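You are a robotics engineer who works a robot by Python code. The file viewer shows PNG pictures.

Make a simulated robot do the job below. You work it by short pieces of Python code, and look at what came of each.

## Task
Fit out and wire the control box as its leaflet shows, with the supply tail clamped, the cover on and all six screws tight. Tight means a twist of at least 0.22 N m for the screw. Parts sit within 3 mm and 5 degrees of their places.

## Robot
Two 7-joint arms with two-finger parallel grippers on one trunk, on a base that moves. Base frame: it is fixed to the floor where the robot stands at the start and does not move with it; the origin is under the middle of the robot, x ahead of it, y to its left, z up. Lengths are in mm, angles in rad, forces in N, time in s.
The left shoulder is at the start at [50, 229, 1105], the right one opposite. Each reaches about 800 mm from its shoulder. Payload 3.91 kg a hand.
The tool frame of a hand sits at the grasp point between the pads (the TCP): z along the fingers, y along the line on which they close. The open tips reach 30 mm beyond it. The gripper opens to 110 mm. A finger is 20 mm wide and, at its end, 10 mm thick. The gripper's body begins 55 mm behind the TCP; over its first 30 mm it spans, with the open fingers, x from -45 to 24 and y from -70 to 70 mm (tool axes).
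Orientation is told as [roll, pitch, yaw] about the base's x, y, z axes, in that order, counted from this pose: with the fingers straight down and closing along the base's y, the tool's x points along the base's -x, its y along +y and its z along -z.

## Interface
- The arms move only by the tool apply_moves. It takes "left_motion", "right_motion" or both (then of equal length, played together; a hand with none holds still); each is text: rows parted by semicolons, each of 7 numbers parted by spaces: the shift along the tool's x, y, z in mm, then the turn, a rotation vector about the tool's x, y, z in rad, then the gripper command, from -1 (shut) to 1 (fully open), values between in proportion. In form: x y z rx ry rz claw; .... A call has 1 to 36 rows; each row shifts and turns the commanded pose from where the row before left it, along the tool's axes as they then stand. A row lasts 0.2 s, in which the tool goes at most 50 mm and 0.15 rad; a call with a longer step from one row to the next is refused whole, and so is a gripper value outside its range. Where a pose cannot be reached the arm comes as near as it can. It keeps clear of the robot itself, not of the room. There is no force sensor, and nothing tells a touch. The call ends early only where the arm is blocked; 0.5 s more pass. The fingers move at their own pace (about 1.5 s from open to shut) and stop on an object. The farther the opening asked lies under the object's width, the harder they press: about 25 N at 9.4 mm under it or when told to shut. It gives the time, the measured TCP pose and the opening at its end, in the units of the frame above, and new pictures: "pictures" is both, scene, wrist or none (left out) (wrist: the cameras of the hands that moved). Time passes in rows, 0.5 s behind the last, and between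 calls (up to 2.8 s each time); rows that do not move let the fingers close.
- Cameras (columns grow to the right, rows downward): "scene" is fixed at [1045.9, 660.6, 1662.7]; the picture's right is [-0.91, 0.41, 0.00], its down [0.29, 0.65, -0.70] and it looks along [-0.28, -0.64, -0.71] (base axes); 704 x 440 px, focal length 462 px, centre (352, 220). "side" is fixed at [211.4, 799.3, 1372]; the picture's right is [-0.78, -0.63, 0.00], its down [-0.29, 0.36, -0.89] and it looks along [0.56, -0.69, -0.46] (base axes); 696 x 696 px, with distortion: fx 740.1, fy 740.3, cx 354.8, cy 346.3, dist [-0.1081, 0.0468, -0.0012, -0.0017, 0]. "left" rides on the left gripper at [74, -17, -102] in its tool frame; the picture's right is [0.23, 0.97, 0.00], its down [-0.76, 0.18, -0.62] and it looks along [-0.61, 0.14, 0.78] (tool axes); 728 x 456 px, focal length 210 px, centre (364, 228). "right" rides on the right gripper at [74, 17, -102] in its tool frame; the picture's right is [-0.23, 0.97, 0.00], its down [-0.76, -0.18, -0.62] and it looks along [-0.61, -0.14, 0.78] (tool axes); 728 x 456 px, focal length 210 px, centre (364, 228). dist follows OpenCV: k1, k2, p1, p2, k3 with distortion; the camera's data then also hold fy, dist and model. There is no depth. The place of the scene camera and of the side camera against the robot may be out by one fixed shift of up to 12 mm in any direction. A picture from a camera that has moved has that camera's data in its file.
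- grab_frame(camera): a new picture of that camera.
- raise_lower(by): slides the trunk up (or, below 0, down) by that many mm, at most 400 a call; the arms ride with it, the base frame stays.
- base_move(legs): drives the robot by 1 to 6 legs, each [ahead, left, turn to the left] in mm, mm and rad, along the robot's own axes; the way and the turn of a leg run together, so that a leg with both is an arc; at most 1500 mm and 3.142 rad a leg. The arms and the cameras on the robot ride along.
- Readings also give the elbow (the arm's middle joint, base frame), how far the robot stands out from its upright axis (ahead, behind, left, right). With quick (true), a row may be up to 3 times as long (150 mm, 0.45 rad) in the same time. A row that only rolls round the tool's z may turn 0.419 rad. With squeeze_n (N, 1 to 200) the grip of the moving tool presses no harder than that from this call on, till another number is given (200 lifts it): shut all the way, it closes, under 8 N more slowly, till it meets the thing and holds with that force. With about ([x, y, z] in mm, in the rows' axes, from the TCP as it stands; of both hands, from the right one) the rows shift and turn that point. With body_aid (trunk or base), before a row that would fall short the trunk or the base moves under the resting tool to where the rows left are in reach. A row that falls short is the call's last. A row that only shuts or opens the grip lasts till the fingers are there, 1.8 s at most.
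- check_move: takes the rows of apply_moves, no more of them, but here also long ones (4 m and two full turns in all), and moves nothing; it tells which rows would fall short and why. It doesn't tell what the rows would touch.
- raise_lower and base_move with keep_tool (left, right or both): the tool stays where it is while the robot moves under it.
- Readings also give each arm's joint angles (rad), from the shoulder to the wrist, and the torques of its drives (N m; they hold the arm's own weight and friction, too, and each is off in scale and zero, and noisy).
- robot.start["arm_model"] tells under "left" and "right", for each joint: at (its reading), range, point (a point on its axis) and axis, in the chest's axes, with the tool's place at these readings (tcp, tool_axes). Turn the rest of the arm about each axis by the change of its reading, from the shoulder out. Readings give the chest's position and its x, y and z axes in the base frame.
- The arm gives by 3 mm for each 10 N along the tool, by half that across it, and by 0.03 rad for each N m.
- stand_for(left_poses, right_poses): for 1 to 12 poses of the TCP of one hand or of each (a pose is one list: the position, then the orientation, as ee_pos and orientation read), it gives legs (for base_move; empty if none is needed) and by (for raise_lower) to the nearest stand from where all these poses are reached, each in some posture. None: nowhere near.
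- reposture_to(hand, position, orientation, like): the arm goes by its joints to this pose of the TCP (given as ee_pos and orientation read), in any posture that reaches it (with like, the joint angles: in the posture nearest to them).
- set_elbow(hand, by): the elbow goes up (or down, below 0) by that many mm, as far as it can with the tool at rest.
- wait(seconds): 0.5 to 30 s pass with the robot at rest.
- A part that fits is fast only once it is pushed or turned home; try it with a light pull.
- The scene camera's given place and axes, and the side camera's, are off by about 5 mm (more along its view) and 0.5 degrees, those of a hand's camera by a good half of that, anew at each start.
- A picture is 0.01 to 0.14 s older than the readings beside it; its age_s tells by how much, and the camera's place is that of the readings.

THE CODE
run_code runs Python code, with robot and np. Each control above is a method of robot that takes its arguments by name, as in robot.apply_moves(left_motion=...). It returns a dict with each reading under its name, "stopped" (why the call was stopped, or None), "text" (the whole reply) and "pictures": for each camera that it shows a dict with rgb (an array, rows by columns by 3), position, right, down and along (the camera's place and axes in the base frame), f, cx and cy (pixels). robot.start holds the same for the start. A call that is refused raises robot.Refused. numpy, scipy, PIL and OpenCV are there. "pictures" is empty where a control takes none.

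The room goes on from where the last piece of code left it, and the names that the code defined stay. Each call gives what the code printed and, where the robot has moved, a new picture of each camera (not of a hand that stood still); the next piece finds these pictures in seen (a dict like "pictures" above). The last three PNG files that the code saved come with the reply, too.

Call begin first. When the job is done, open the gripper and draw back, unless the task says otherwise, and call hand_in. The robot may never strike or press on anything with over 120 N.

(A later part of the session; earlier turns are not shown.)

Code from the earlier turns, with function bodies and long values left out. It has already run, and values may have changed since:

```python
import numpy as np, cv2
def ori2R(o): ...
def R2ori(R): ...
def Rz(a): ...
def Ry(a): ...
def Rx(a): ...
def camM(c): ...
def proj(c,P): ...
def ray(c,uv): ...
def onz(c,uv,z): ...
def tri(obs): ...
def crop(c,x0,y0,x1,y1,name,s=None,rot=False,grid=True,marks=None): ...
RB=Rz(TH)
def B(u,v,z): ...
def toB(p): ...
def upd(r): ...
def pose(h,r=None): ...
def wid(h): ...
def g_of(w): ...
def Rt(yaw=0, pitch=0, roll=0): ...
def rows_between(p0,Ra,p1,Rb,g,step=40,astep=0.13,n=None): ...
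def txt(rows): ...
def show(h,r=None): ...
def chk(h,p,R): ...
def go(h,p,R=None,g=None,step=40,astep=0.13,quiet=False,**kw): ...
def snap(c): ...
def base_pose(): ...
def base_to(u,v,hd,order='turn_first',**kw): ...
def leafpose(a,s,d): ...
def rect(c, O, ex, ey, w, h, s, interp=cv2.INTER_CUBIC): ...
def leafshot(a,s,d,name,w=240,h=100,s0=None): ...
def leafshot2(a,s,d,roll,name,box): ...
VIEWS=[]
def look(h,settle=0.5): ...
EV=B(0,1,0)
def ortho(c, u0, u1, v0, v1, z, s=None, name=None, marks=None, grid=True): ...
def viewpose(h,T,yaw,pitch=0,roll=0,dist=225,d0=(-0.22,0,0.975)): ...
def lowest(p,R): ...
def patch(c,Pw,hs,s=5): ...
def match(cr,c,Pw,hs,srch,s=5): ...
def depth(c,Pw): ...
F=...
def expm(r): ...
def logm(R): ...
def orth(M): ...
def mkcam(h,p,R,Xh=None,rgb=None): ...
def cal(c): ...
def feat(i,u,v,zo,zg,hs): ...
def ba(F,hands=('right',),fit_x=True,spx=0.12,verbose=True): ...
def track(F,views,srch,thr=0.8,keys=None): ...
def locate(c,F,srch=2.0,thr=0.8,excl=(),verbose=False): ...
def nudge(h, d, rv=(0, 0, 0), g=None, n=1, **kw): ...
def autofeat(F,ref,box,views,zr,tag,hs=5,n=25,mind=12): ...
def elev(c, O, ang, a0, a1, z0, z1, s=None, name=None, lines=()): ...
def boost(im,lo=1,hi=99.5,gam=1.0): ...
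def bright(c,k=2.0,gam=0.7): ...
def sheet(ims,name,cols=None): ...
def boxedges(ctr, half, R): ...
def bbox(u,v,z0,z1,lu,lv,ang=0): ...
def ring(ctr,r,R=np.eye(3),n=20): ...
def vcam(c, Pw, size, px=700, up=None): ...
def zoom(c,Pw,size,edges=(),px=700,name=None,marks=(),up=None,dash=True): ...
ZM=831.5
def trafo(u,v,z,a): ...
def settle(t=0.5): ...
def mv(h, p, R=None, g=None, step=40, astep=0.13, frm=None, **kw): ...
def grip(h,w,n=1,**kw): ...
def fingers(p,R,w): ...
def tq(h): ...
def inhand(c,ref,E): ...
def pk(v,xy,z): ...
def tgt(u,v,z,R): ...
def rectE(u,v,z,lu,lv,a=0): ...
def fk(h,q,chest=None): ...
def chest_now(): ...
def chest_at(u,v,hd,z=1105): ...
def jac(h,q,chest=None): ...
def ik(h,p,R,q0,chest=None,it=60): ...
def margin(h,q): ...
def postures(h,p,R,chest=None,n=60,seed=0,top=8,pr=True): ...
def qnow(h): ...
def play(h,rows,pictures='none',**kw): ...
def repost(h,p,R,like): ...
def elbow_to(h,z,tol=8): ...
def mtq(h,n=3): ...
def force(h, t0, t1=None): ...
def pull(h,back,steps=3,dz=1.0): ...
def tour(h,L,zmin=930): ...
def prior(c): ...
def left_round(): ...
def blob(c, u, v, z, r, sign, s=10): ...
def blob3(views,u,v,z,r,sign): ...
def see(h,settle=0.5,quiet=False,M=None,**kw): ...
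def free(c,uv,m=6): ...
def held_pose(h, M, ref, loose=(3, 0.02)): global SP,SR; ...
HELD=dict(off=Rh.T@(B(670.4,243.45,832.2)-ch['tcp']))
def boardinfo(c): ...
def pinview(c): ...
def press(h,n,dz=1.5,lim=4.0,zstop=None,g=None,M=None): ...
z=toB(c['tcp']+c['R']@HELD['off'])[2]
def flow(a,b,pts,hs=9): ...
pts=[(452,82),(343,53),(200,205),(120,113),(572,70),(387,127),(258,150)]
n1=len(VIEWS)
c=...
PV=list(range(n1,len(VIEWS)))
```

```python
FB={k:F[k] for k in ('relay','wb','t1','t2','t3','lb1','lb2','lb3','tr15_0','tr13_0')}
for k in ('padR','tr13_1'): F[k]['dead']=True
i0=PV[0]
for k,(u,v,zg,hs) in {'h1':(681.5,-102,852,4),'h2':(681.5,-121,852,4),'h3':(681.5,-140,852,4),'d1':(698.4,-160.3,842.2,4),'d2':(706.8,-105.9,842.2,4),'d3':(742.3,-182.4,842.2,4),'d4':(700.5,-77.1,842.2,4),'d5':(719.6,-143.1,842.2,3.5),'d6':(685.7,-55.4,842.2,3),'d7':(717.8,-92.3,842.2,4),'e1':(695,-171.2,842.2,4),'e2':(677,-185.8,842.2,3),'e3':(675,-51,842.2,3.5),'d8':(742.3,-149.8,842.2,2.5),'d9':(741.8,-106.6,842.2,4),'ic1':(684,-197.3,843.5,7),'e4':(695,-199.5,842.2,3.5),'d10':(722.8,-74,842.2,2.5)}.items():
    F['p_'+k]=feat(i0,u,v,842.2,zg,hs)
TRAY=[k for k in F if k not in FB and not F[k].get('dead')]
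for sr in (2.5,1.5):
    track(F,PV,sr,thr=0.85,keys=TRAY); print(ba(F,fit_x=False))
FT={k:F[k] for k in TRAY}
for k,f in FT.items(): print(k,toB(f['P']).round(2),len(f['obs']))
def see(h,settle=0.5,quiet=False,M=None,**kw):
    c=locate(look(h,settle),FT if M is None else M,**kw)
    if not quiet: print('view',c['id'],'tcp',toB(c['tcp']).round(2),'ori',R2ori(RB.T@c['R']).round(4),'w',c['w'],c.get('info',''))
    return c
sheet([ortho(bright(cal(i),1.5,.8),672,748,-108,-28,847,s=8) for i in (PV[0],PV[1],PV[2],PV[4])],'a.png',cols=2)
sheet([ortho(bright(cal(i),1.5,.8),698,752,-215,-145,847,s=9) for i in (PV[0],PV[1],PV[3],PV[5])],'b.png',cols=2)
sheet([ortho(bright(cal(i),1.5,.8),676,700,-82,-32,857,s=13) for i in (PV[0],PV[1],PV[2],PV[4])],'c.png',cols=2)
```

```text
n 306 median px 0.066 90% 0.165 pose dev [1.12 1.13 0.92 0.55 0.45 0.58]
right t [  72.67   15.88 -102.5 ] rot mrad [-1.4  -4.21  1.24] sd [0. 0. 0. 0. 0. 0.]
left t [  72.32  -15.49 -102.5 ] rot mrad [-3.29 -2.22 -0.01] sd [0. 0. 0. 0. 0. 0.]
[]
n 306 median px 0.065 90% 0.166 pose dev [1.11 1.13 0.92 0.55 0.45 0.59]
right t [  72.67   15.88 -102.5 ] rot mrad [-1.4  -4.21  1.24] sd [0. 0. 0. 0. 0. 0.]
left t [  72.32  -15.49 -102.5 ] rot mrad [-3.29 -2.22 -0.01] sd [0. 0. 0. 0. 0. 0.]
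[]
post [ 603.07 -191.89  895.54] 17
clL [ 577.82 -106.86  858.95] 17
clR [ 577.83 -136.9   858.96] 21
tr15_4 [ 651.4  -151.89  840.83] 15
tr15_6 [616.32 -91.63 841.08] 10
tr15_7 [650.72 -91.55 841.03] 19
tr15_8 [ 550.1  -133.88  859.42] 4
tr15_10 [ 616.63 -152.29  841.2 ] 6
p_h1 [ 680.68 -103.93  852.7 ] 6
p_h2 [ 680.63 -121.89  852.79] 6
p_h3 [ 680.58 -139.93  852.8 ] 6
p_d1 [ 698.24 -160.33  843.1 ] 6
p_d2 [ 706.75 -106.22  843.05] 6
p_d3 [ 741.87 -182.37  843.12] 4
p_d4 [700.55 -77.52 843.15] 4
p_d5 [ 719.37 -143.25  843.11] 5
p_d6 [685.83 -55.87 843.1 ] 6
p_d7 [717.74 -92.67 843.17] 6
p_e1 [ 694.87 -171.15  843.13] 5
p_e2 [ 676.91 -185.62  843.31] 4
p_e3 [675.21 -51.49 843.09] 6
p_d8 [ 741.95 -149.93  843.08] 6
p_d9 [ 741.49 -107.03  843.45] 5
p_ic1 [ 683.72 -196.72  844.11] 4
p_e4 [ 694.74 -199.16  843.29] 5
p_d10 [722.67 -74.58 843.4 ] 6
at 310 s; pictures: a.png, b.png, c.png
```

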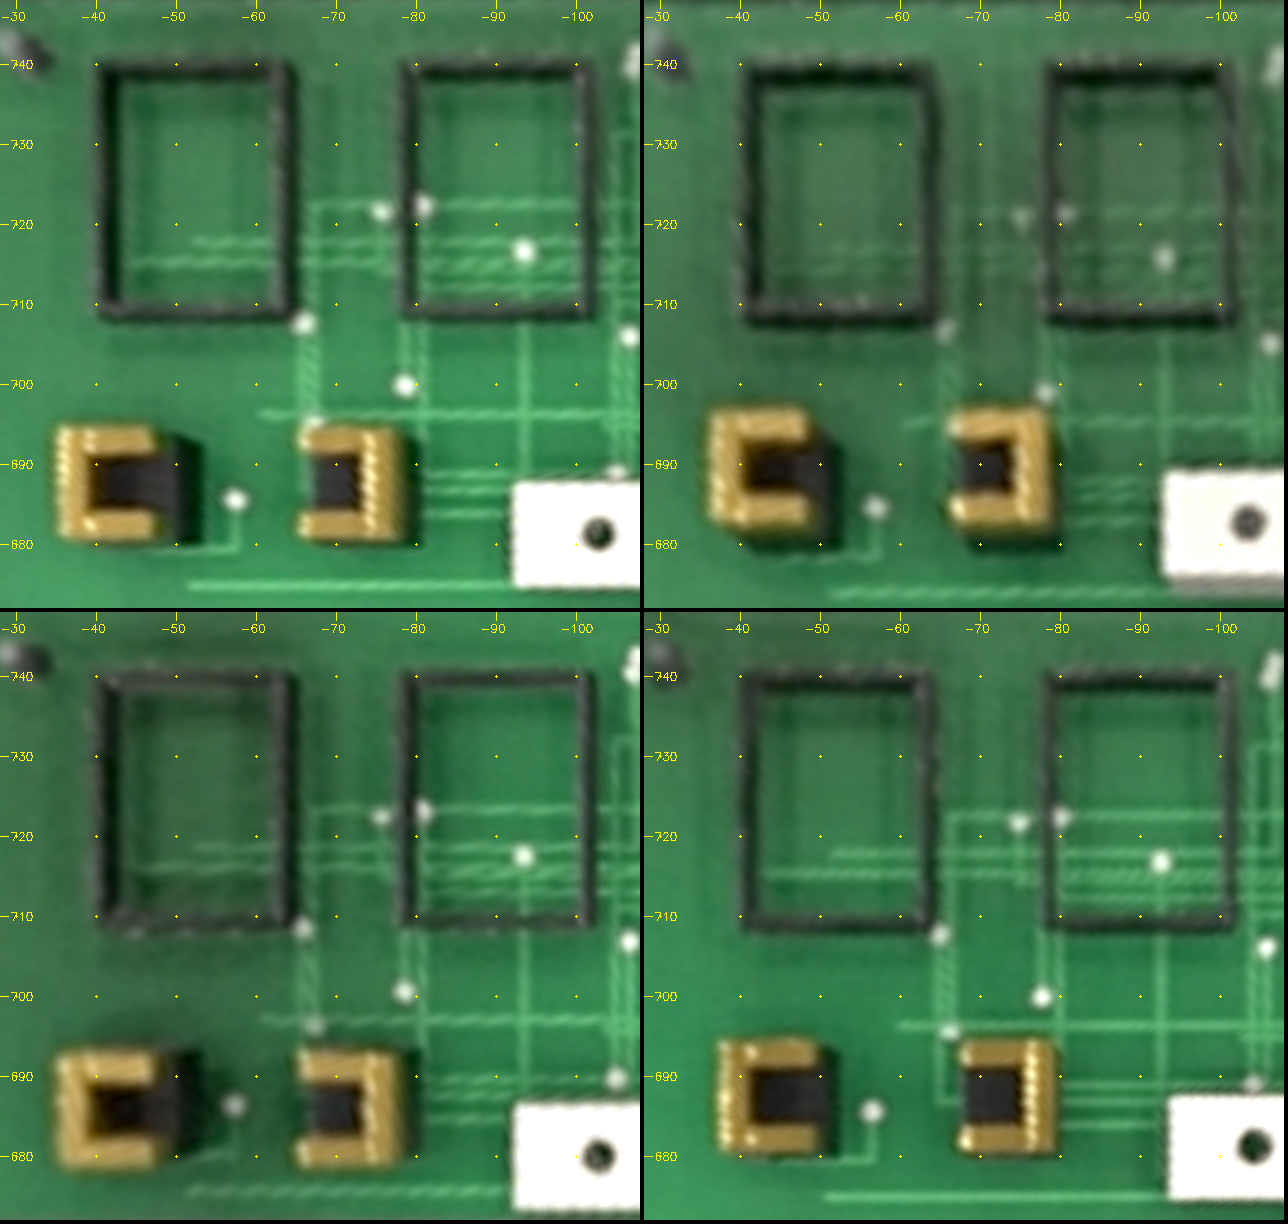

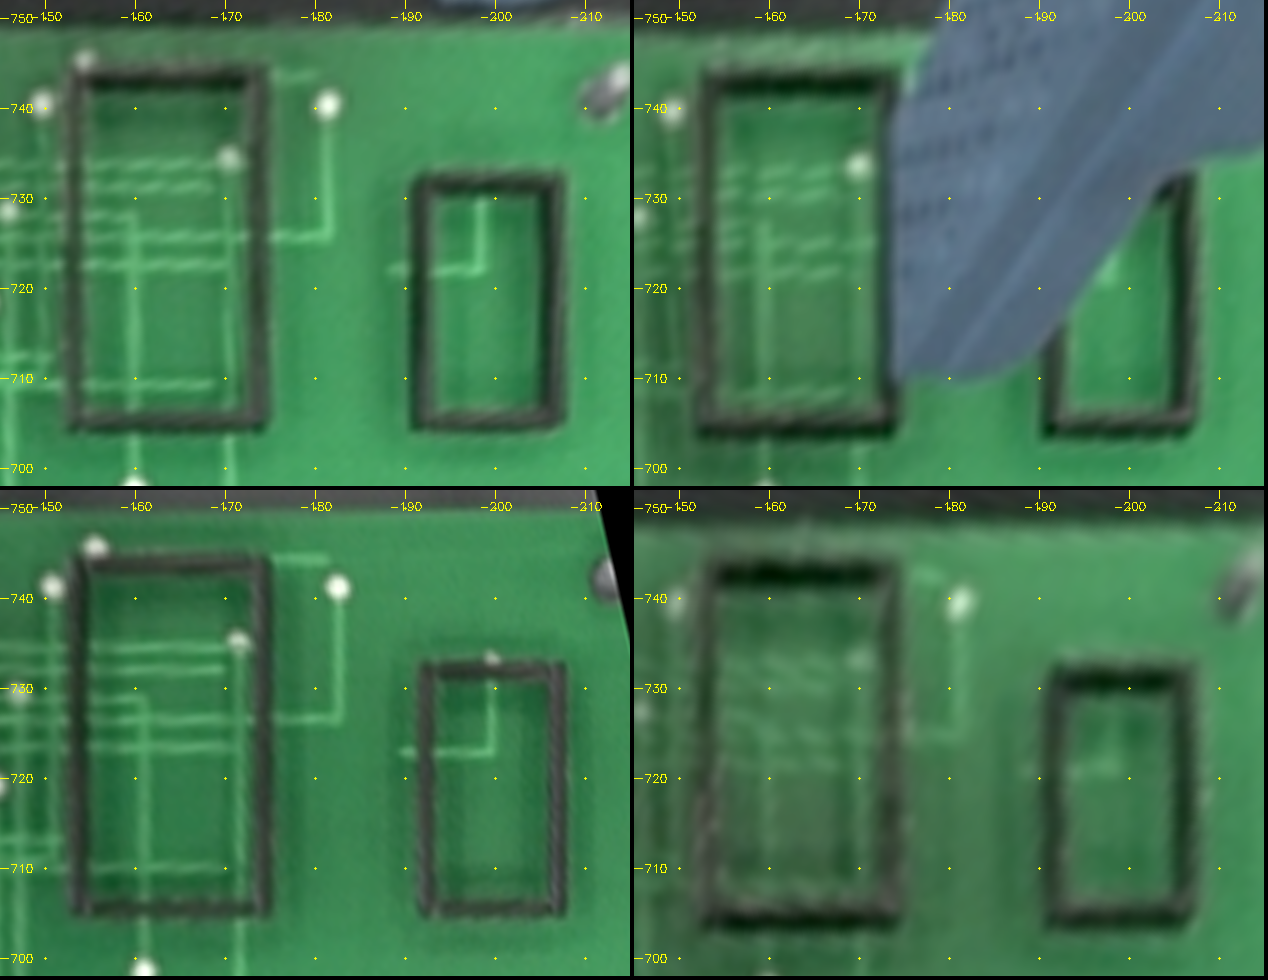

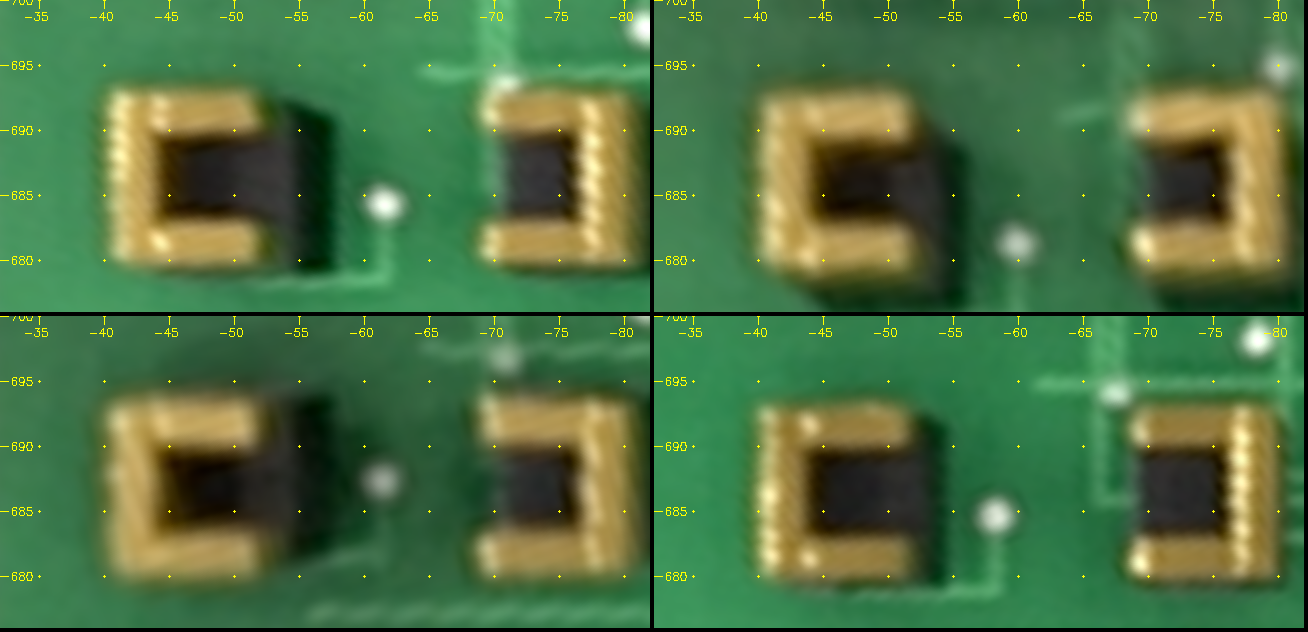

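```python
SOCK={'r1':(724.55,-52.2),'r2':(724.55,-90.0),'y':(724.8,-164.0),'w':(718.8,-199.75),'fuse':(686.35,-60.2)}
nudge('left',(0,0,80),n=2); mv('left',B(620,80,1080),Rt(0)); 
base_to(168,-90,0.0,order='move_first'); base_to(168,-90,0.85); base_to(170,-325,0.85)
settle(); show('right'); show('left')
mv('right',B(880,-470,960),Rt(-1.57,0.0),g=g_of(40)); settle(); show('right')
```

```text
base uv [166.2 -91.3] hd 0.007 stop None out [460.0, 295.0, 488.0, 584.0] chest [ 176.  -72. 1104.]
base uv [167.6 -92.7] hd 0.841 stop None out [461.0, 295.0, 489.0, 583.0] chest [ 177.  -72. 1104.]
base uv [ 170.1 -321.5] hd 0.859 stop None out [461.0, 295.0, 488.0, 584.0] chest [ 203. -302. 1104.]
right uvz [ 728.5 -274.1 1049.3] ori [-0.001  0.001 -0.148] w 47.3 q [ 1.74  1.28 -1.33  1.81 -1.42  1.95 -1.58] el [ 667. -542. 1126.] t 319.6 stop None
left uvz [ 306.8   94.3 1079.4] ori [ 0.003 -0.001  0.853] w 109.6 q [ 2.05  0.76 -1.63  1.87 -1.16  1.73 -2.02] el [  19.  154. 1214.] t 319.6 stop None
right uvz [ 878.9 -469.7  960.6] ori [ 0.002  0.    -1.568] w 39.5 q [ 1.53  1.57 -1.38  1.32 -1.61  1.72 -0.97] el [ 622. -625. 1105.] t 323.4 stop None
at 323 s; pictures: scene, right, left, side
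```

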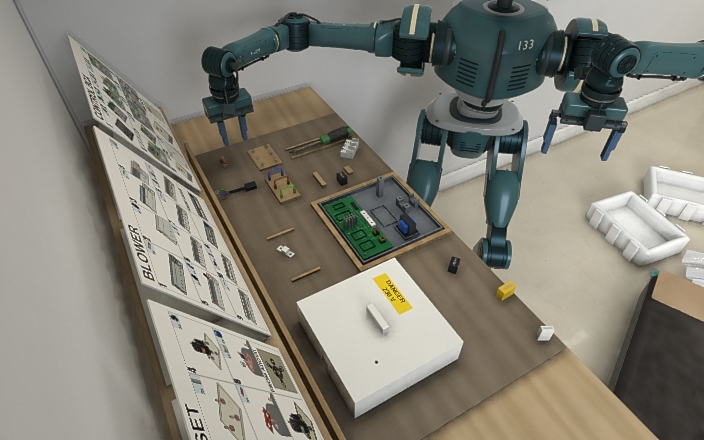

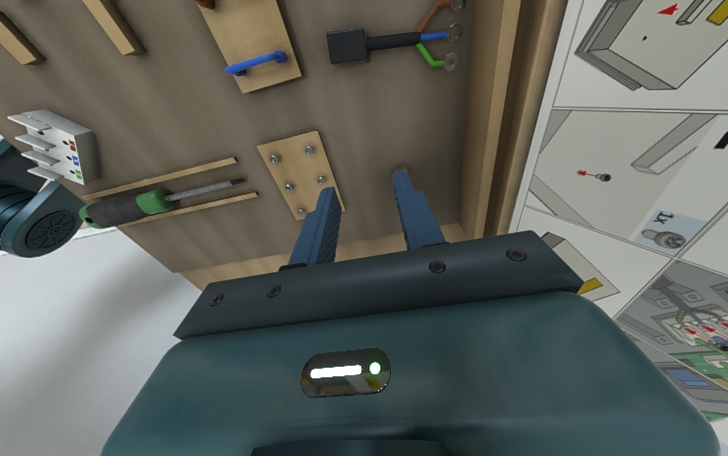

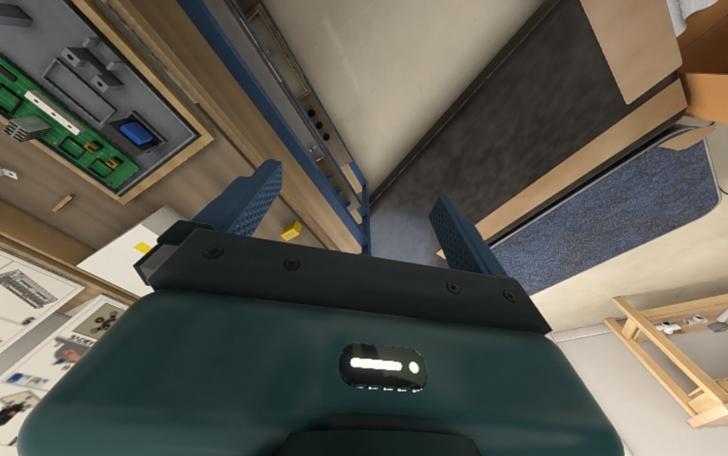

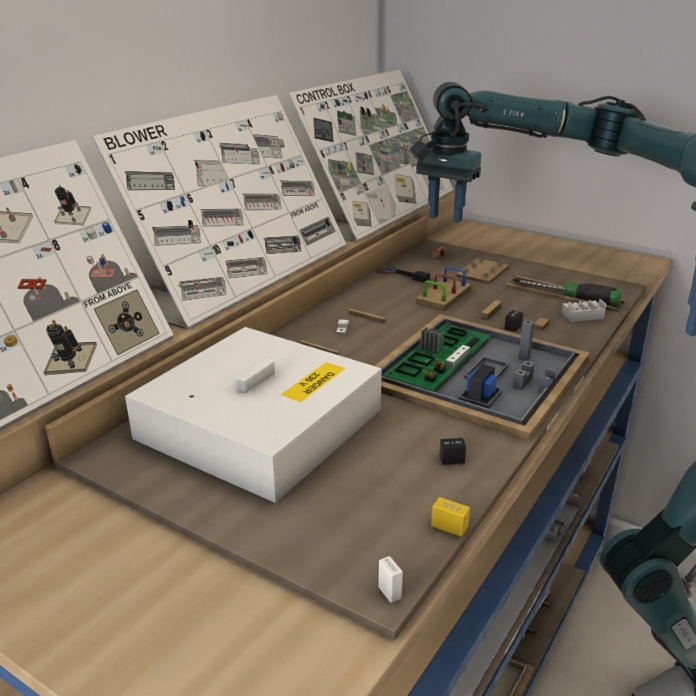

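```python
n2=len(VIEWS)
for p_,yaw,pit in [((912,-512,890),0,0.6),((925,-518,890),0,-0.1),((912,-540,890),-1.57,-0.2),((912,-515,885),-1.57,0.5)]:
    t=chk('right',B(*p_),Rt(yaw,pit))['text']
    if 'every' not in t: print(t); continue
    mv('right',B(*p_),Rt(yaw,pit),step=25); c=look('right'); show('right')
FV=list(range(n2,len(VIEWS)))
sheet([zoom(bright(cal(i),1.5,.85),B(912,-516,842),56,px=600) for i in FV],'a.png',cols=2)
```

```text
right uvz [ 912.7 -511.8  889.3] ori [-0.002 -0.599 -0.005] w 39.5 q [ 1.42  1.84 -1.64  1.68 -2.02  0.93 -2.25] el [ 563. -681. 1109.] t 327.5 stop None
right uvz [ 924.9 -518.9  889.2] ori [0.005 0.099 0.004] w 39.5 q [ 1.44  1.42 -1.5   0.84 -1.52  1.61 -2.87] el [ 652. -582. 1098.] t 330.2 stop None
right uvz [ 911.3 -539.   891.6] ori [ 0.001  0.194 -1.571] w 39.5 q [ 1.32  1.61 -1.43  1.01 -1.31  1.44 -1.34] el [ 614. -629. 1102.] t 334.3 stop None
right uvz [ 912.9 -514.3  885.1] ori [ 0.006 -0.499 -1.57 ] w 39.5 q [ 1.32  1.39 -1.43  1.13 -1.98  1.74 -0.98] el [ 654. -574. 1085.] t 337.0 stop None
at 337 s; pictures: scene, right, side, a.png
```

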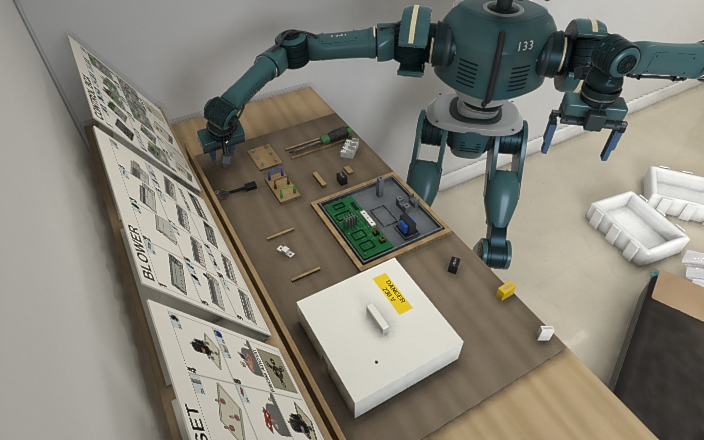

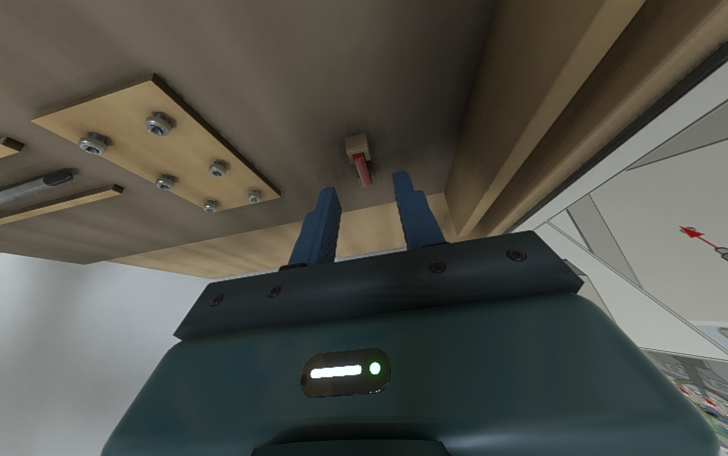

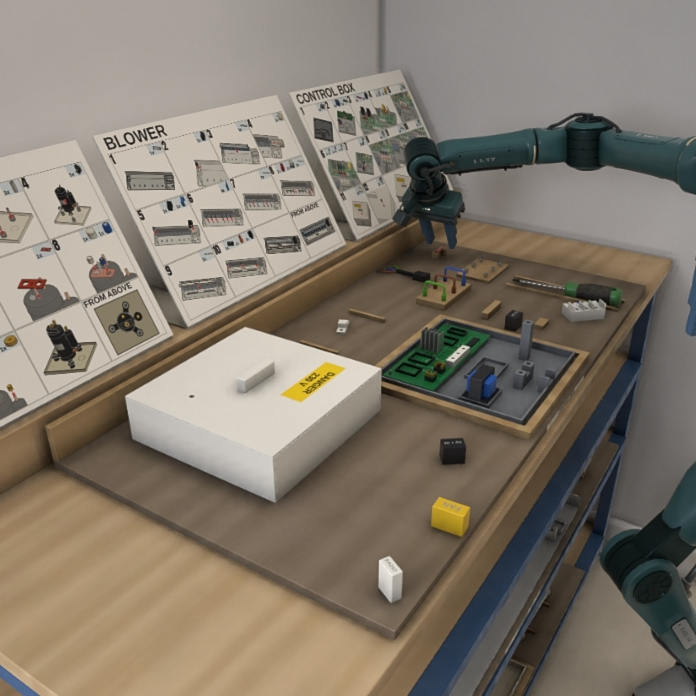

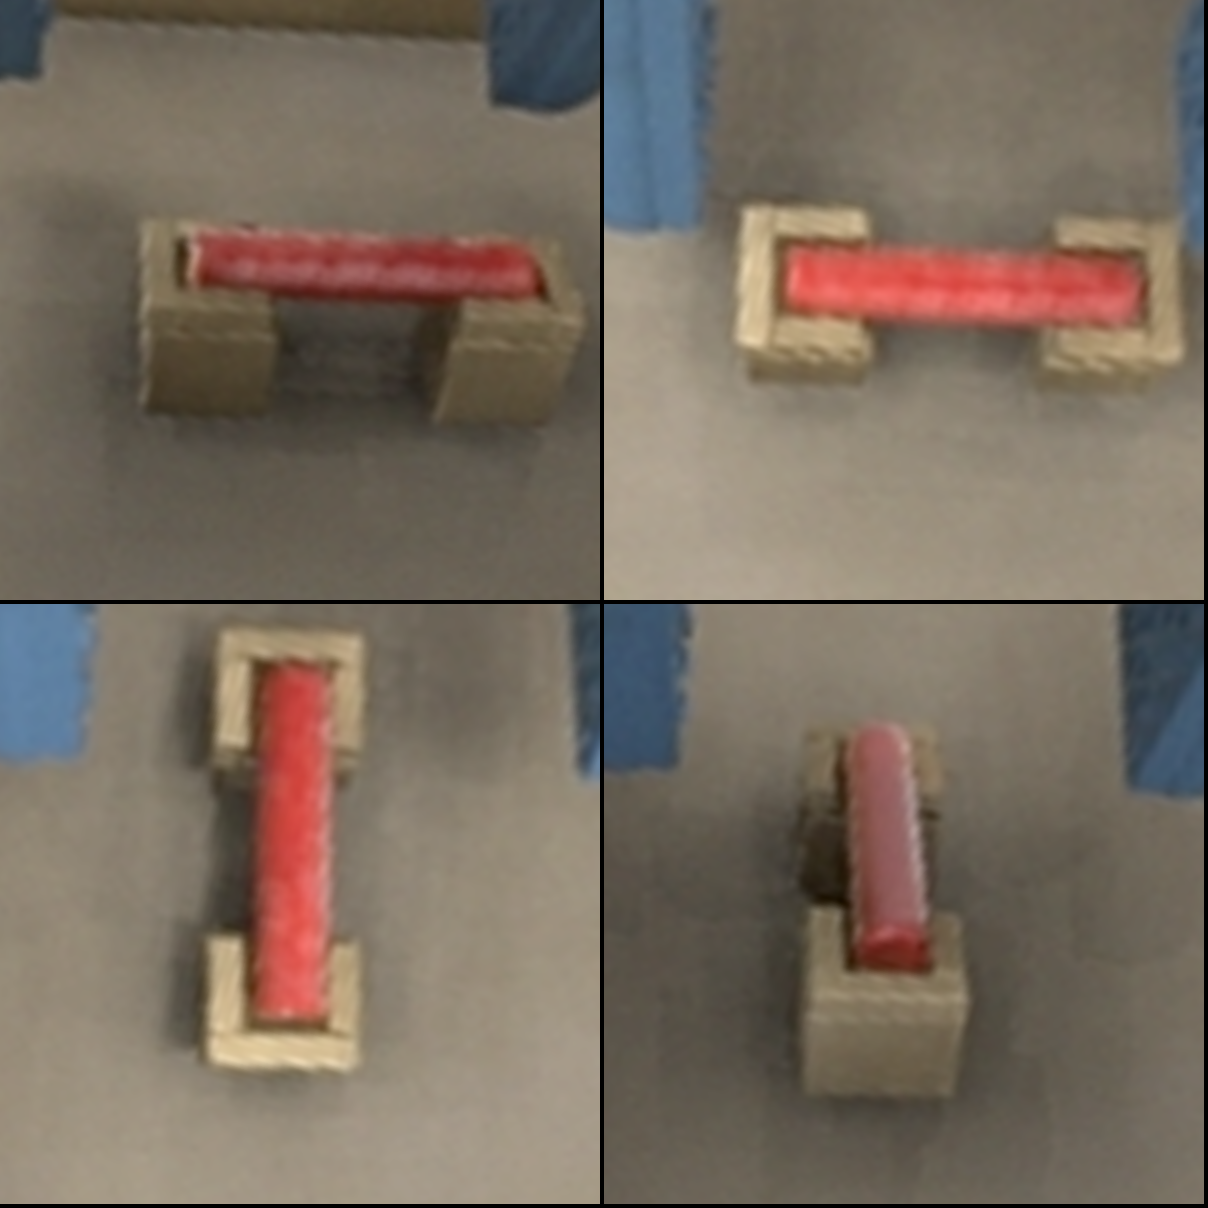

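```python
Vv=[vcam(cal(i),B(912,-516,842),56,600) for i in FV]
def t3(*ob):
    Pw,e=tri([(Vv[a],xy) for a,xy in ob]); print(toB(Pw).round(2),np.round(e,2)); return toB(Pw)
t3((0,(141,221)),(1,(138,205)),(2,(207,462)),(3,(204,386)))
t3((0,(147,311)),(1,(137,343)),(2,(356,466)),(3,(362,393)))
t3((0,(581,322)),(1,(578,360)),(2,(364,29)))
print('fuse mid'); 
# axis: middle of the outline in the two side views and the two end views
t3((0,(362,267)),(1,(361,287)),(2,(293,237)))
print('foot',toB(onz(Vv[0],(147,411),ZM)),toB(onz(Vv[3],(203,487),ZM)),toB(onz(Vv[3],(350,492),ZM)))
```

```text
[ 920.49 -500.86  844.34] [0.3  0.59 0.39 0.84]
[ 907.01 -501.15  844.05] [0.47 0.33 0.69 0.68]
[ 906.55 -541.47  844.88] [0.23 0.23 0.23]
fuse mid
[ 912.8  -521.38  845.32] [0.21 0.36 0.27]
foot [ 907.59862726 -502.31725668  831.5       ] [ 920.52475124 -501.7566512   831.5       ] [ 907.12994842 -501.65679683  831.5       ]
at 337 s; pictures: none, as the robot has not moved
```

```python
Rf=Rt(-np.pi/2,0.5)
def cyl(a,b,r,n=16):
    ax=(b-a)/np.linalg.norm(b-a); e1=np.cross(ax,[0.3,0.1,0.95]); e1/=np.linalg.norm(e1); Rr=np.array([e1,np.cross(ax,e1),ax]).T
    return ring(a,r,Rr,n)+ring(b,r,Rr,n)
def fuseE(u,v,z): return cyl(B(u,v-16,z),B(u,v+16,z),3.2)
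def clipE(u,v,z): return rectE(u,v+14.4,z,13.6,11.6)+rectE(u,v-14.4,z,13.6,11.6)
c=cal(FV[-1])
mv('right',B(913,-513.2,879),Rf,g=g_of(18),frm=c); settle(1.0)
c=see('right',M={})
zoom(bright(c,1.5,.85),B(913,-521,845),50,[fuseE(913,-521.3,845.2),clipE(913.3,-521.2,844.4)],px=900,name='a.png');
```

```text
locate: no landmarks
view 107 tcp [ 912.46 -514.54  879.13] ori [-0.0045 -0.4958 -1.5659] w 17.4
at 339 s; pictures: scene, right, side, a.png
```

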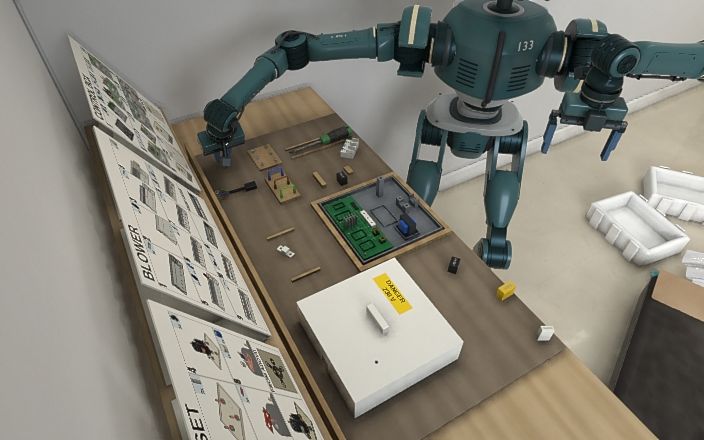

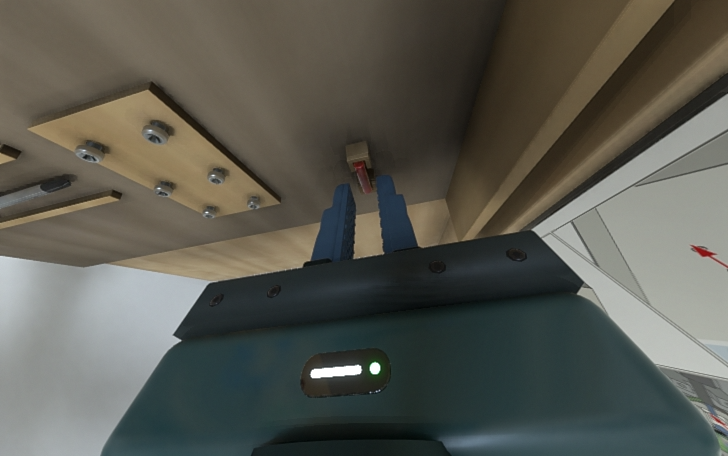

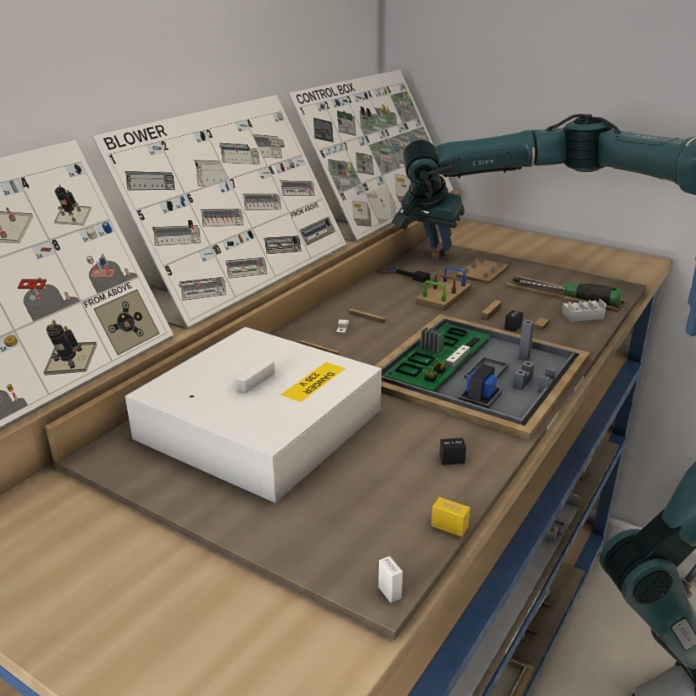

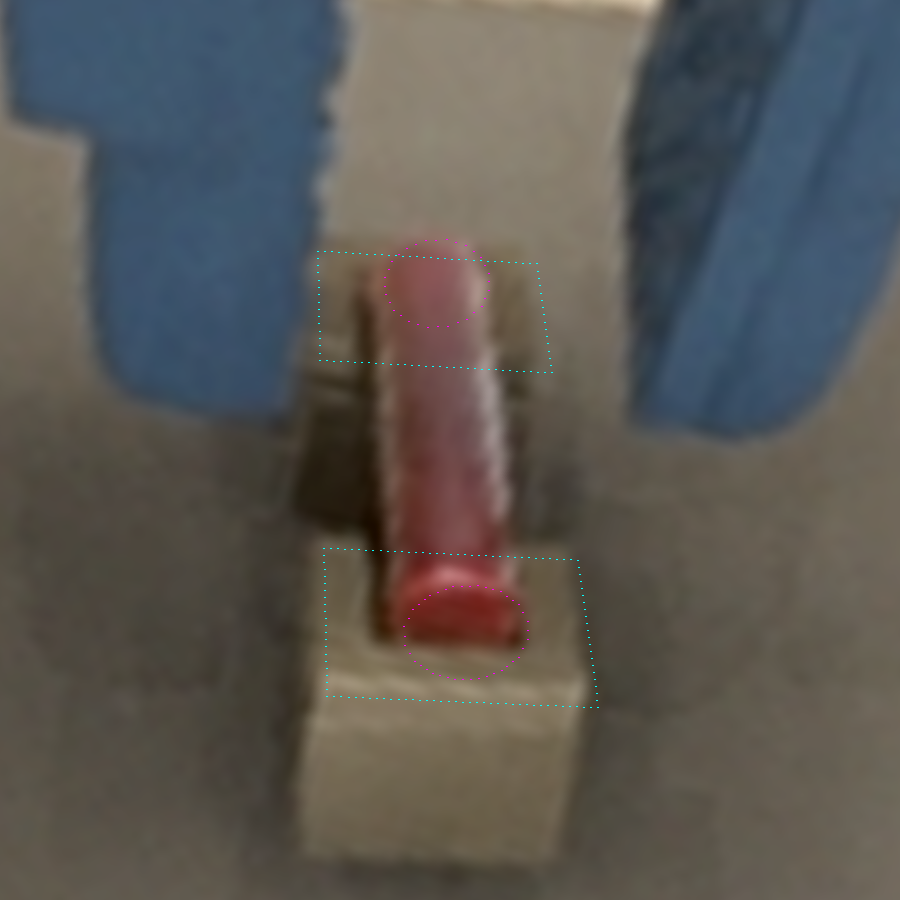

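```python
nudge('right',(1.2,0.9,-7.1),n=3)
c1=see('right',M={})
a=zoom(bright(c1,1.5,.85),B(913,-521,845),50,[fuseE(913,-521.3,845.2),clipE(913.3,-521.2,844.4)],px=700)
print('w',grip('right',0,squeeze_n=12)); settle(1.0); c2=see('right',M={})
b=zoom(bright(c2,1.5,.85),B(913,-521,845),50,[fuseE(913,-521.3,845.2),clipE(913.3,-521.2,844.4)],px=700)
sheet([a,b],'a.png')
```

```text
locate: no landmarks
view 108 tcp [ 913.98 -512.49  871.24] ori [-0.0031 -0.4962 -1.5655] w 17.4 
w 4.8
   locate: no landmarks
view 109 tcp [ 914.09 -512.53  871.95] ori [-0.0088 -0.4955 -1.5697] w 5.1
at 343 s; pictures: scene, right, side, a.png
```

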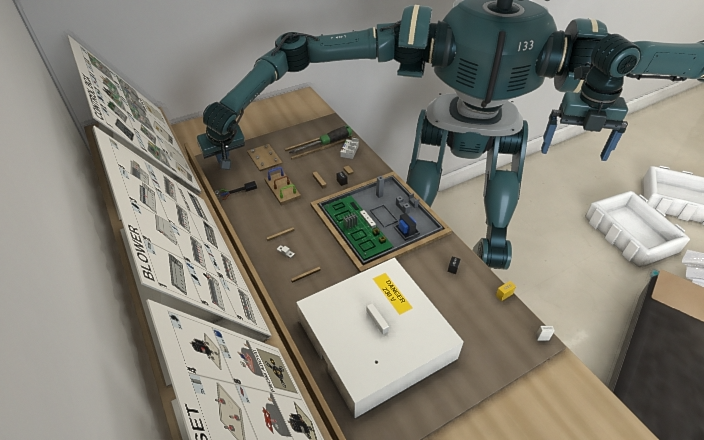

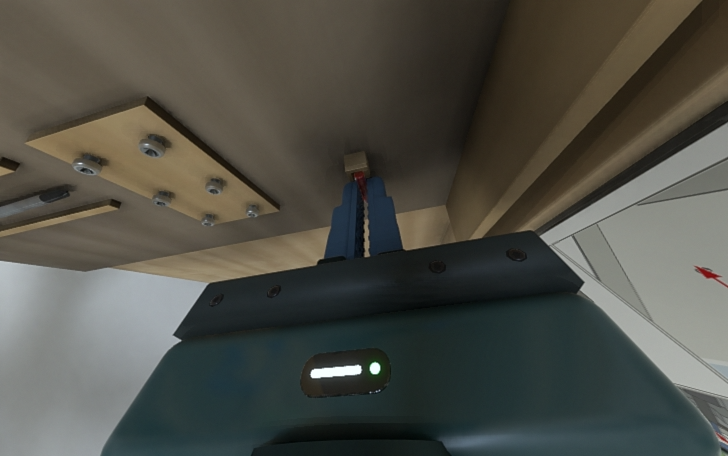

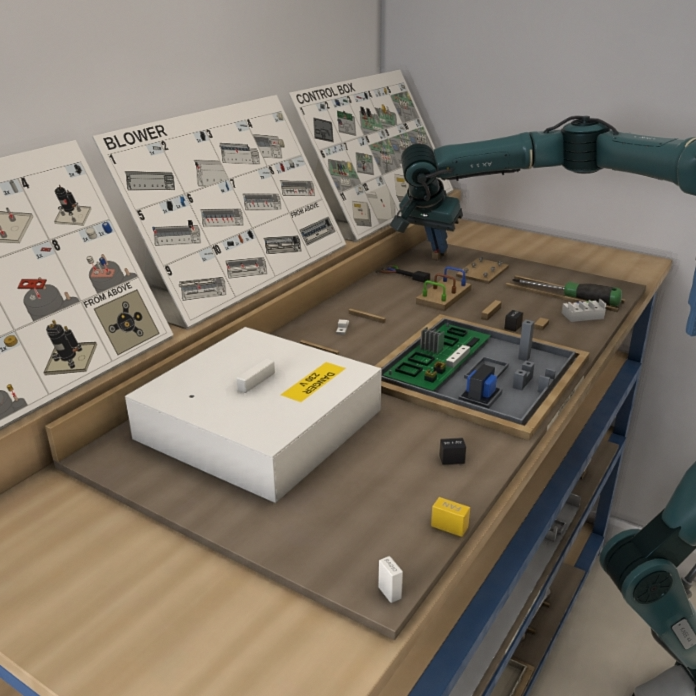

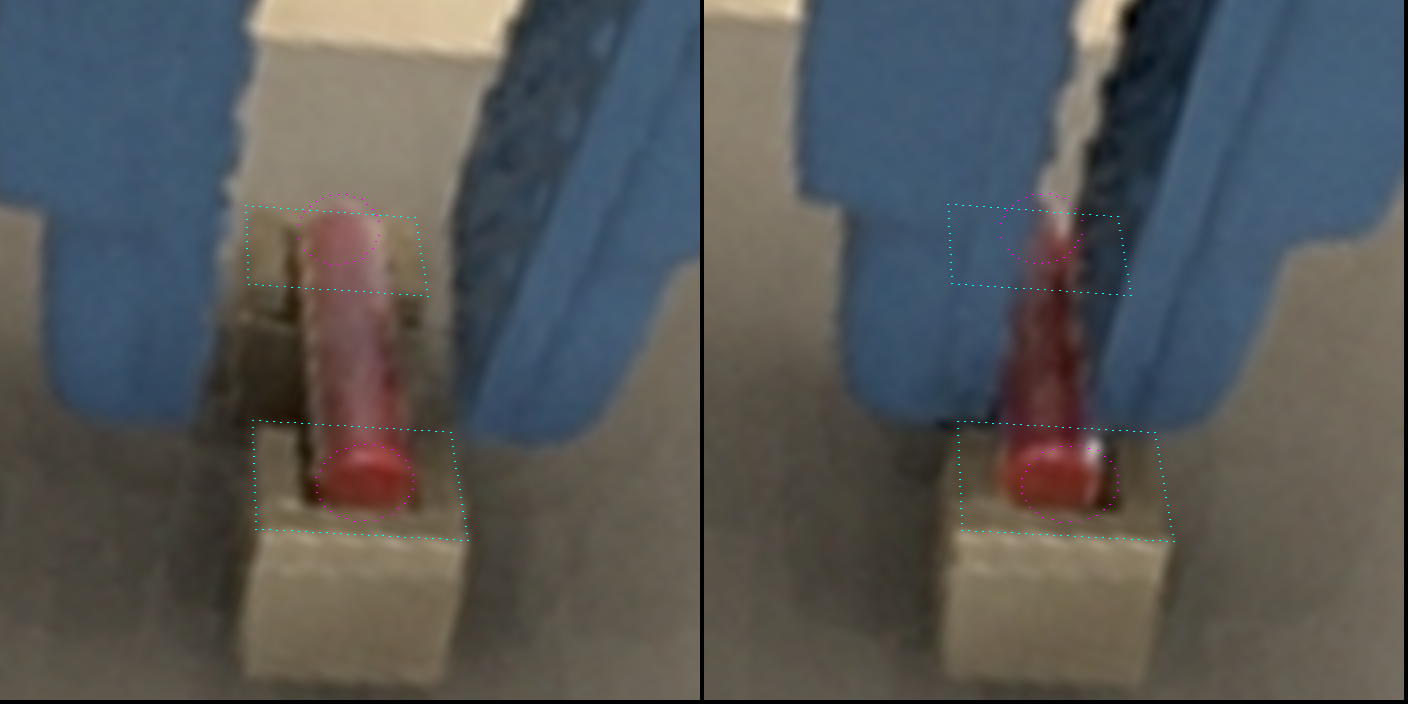

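```python
off=c2['R'].T@(B(914.2,-521.3,845.2)-(c2['tcp']+c1['tcp'])/2); print(off)
off[1]=0; HELD=dict(off=off); ax_t=c2['R'].T@EV; ax_t[1]=0
def heldfuse(c):
    m=c['tcp']+c['R']@HELD['off']; a=c['R']@ax_t; return cyl(m-16*a,m+16*a,3.2)
nudge('right',(0,0,9),n=4); nudge('right',(0,0,70),n=3)
c3=see('right',M={}); a=zoom(bright(c3,1.5,.85),c3['tcp']+c3['R']@HELD['off'],50,heldfuse(c3))
mv('right',B(760,-200,965),Rf); 
mv('right',tgt(686.35,-60.2,905,Rf),Rf); settle(); c=see('right',verbose=True); show('right')
mv('right',tgt(686.35,-60.2,872,Rf),Rf,frm=c,step=12); c=see('right',verbose=True)
print('fuse',toB(c['tcp']+c['R']@HELD['off']))
b=zoom(bright(c,1.5,.85),B(686.35,-60.2,863),60,[heldfuse(c),clipE(686.35,-60.2,856.5)])
sheet([a,b],'a.png')
```

```text
[ 4.81755727  0.39748595 27.39840406]
   locate: no landmarks
view 110 tcp [ 915.44 -511.57  951.1 ] ori [-0.0057 -0.496  -1.5718] w 5.1 
[('p_d2', np.float64(0.13)), ('p_d4', np.float64(0.03)), ('p_d7', np.float64(0.04)), ('p_d10', np.float64(0.36))]
view 111 tcp [684.58 -52.94 931.2 ] ori [-0.0016 -0.4996 -1.569 ] w 5.1 lm 4/4 med 0.09 dev [-0.61 -0.07 -0.19]
right uvz [685.5 -53.  930.7] ori [-0.001 -0.5   -1.569] w 5.1 q [ 1.73  0.28 -1.96  0.91 -1.31  1.89 -0.15] el [ 627. -254. 1145.] t 351.7 stop None
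   locate: no landmarks
view 112 tcp [688.16 -50.8  897.9 ] ori [-0.0024 -0.5009 -1.5692] w 5.1 
fuse [688.10746351 -59.72797699 871.55909719]
at 353 s; pictures: scene, right, side, a.png
```

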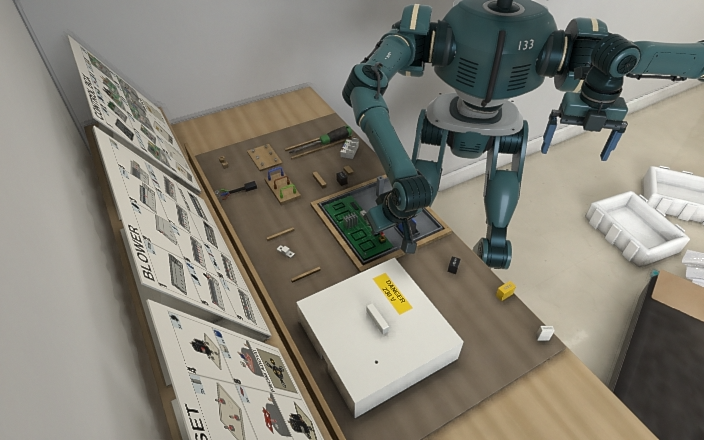

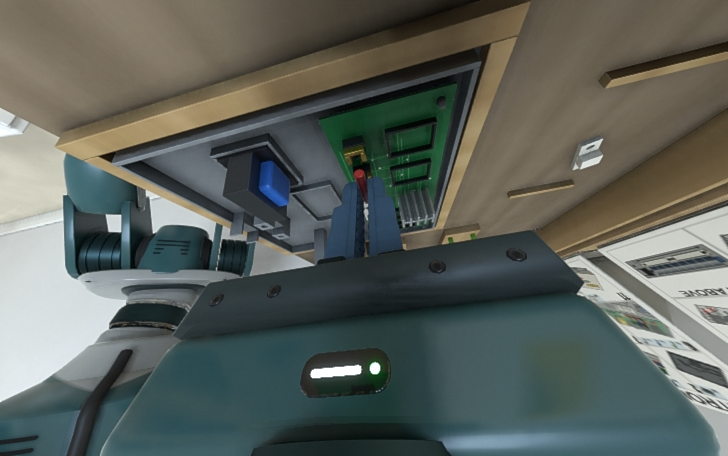

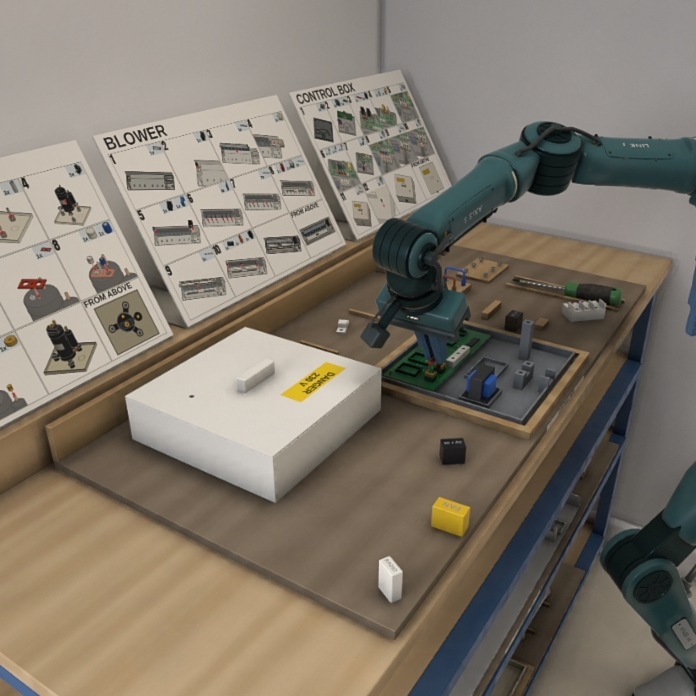

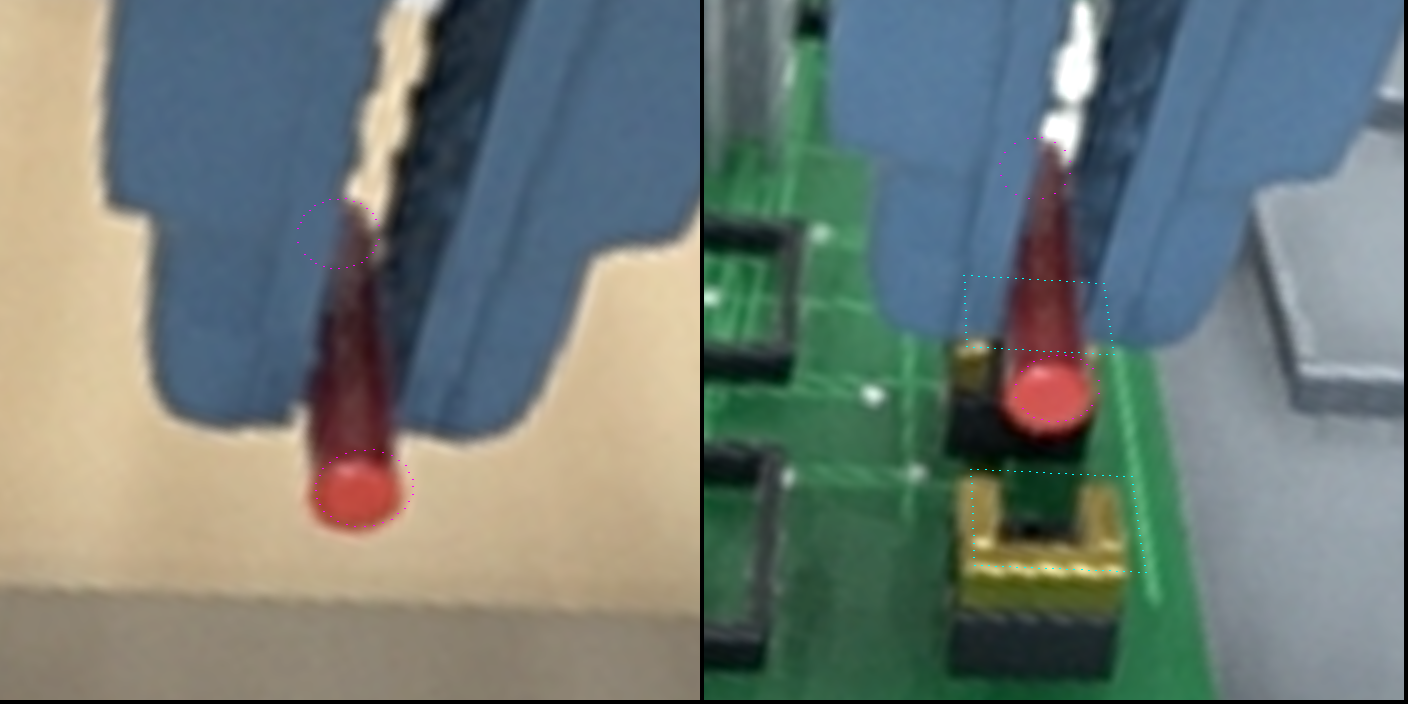

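```python
src7=open('lib7.py').read()
s7=src7[src7.index('def locate('):src7.index('def see(')].replace("np.hypot(*d[:2])/d[2]>1.2","np.hypot(*d[:2])/d[2]>(MAXT if k.startswith(('p_d','p_e','f_')) else 1.2)")
MAXT=2.6; exec(s7)
c=locate(c,FT,srch=3,thr=0.7,verbose=True); print(c['info'],toB(c['tcp']))
HELD['off']=HELD['off']+np.array([0.3,0.45,0.2])
print('fuse',toB(c['tcp']+c['R']@HELD['off']))
zoom(bright(c,1.5,.85),B(686.35,-60.2,863),60,[heldfuse(c),clipE(686.35,-60.2,856.5)],px=900,name='a.png',marks=[f['P'] for f in FT.values()]);
```

```text
[('p_d4', np.float64(0.25)), ('p_d7', np.float64(0.18)), ('p_d10', np.float64(0.28))]
lm 3/3 med 0.25 dev [-0.7  -0.02 -0.23] [687.46065257 -50.82026673 897.67503936]
fuse [687.85000919 -59.58201132 871.00775543]
at 353 s; pictures: a.png
```

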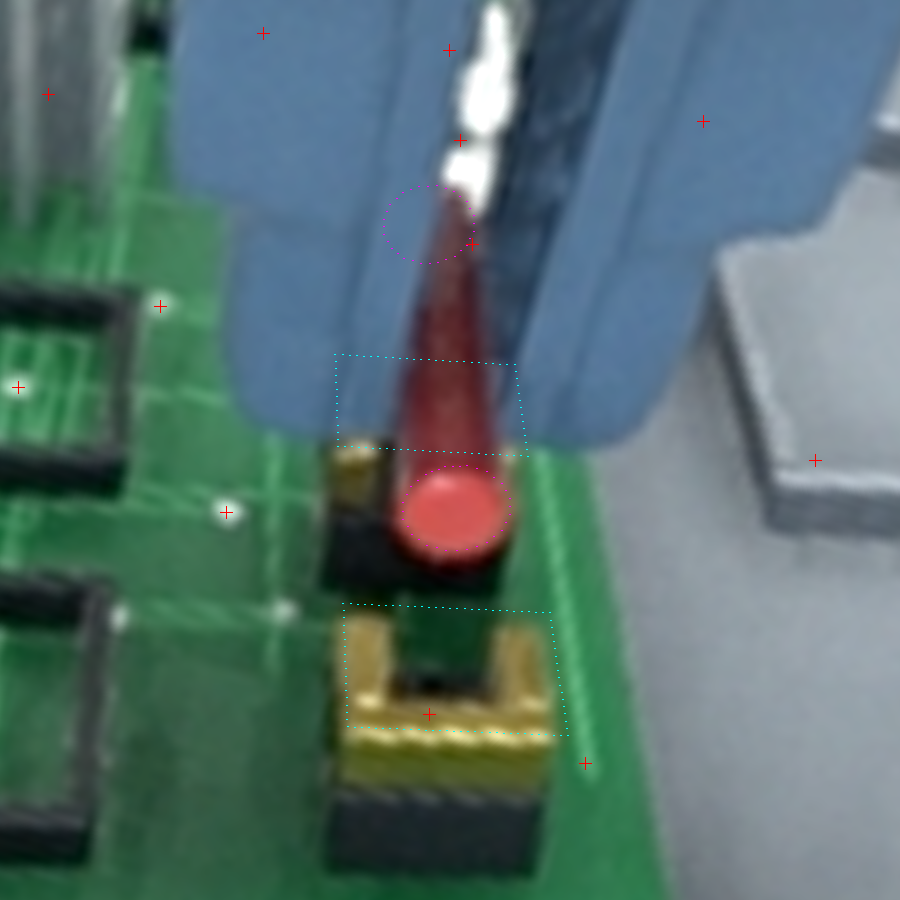

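```python
nudge('right',(-1.05,-0.6,-10.3),n=3)
c=see('right',verbose=True,srch=3,thr=0.7); print('fuse',toB(c['tcp']+c['R']@HELD['off']))
zoom(bright(c,1.5,.85),B(686.8,-50,857),40,[heldfuse(c),clipE(686.8,-60.2,856)],px=900,name='a.png');
```

```text
[('p_d7', np.float64(0.21)), ('p_d10', np.float64(0.34))]
view 113 tcp [687.32 -50.93 887.89] ori [-0.002  -0.5005 -1.5688] w 5.1 lm 2/2 med 0.27 dev [-1.01 -0.12 -0.14]
fuse [687.73311774 -59.68244916 861.22394404]
at 355 s; pictures: scene, right, side, a.png
```

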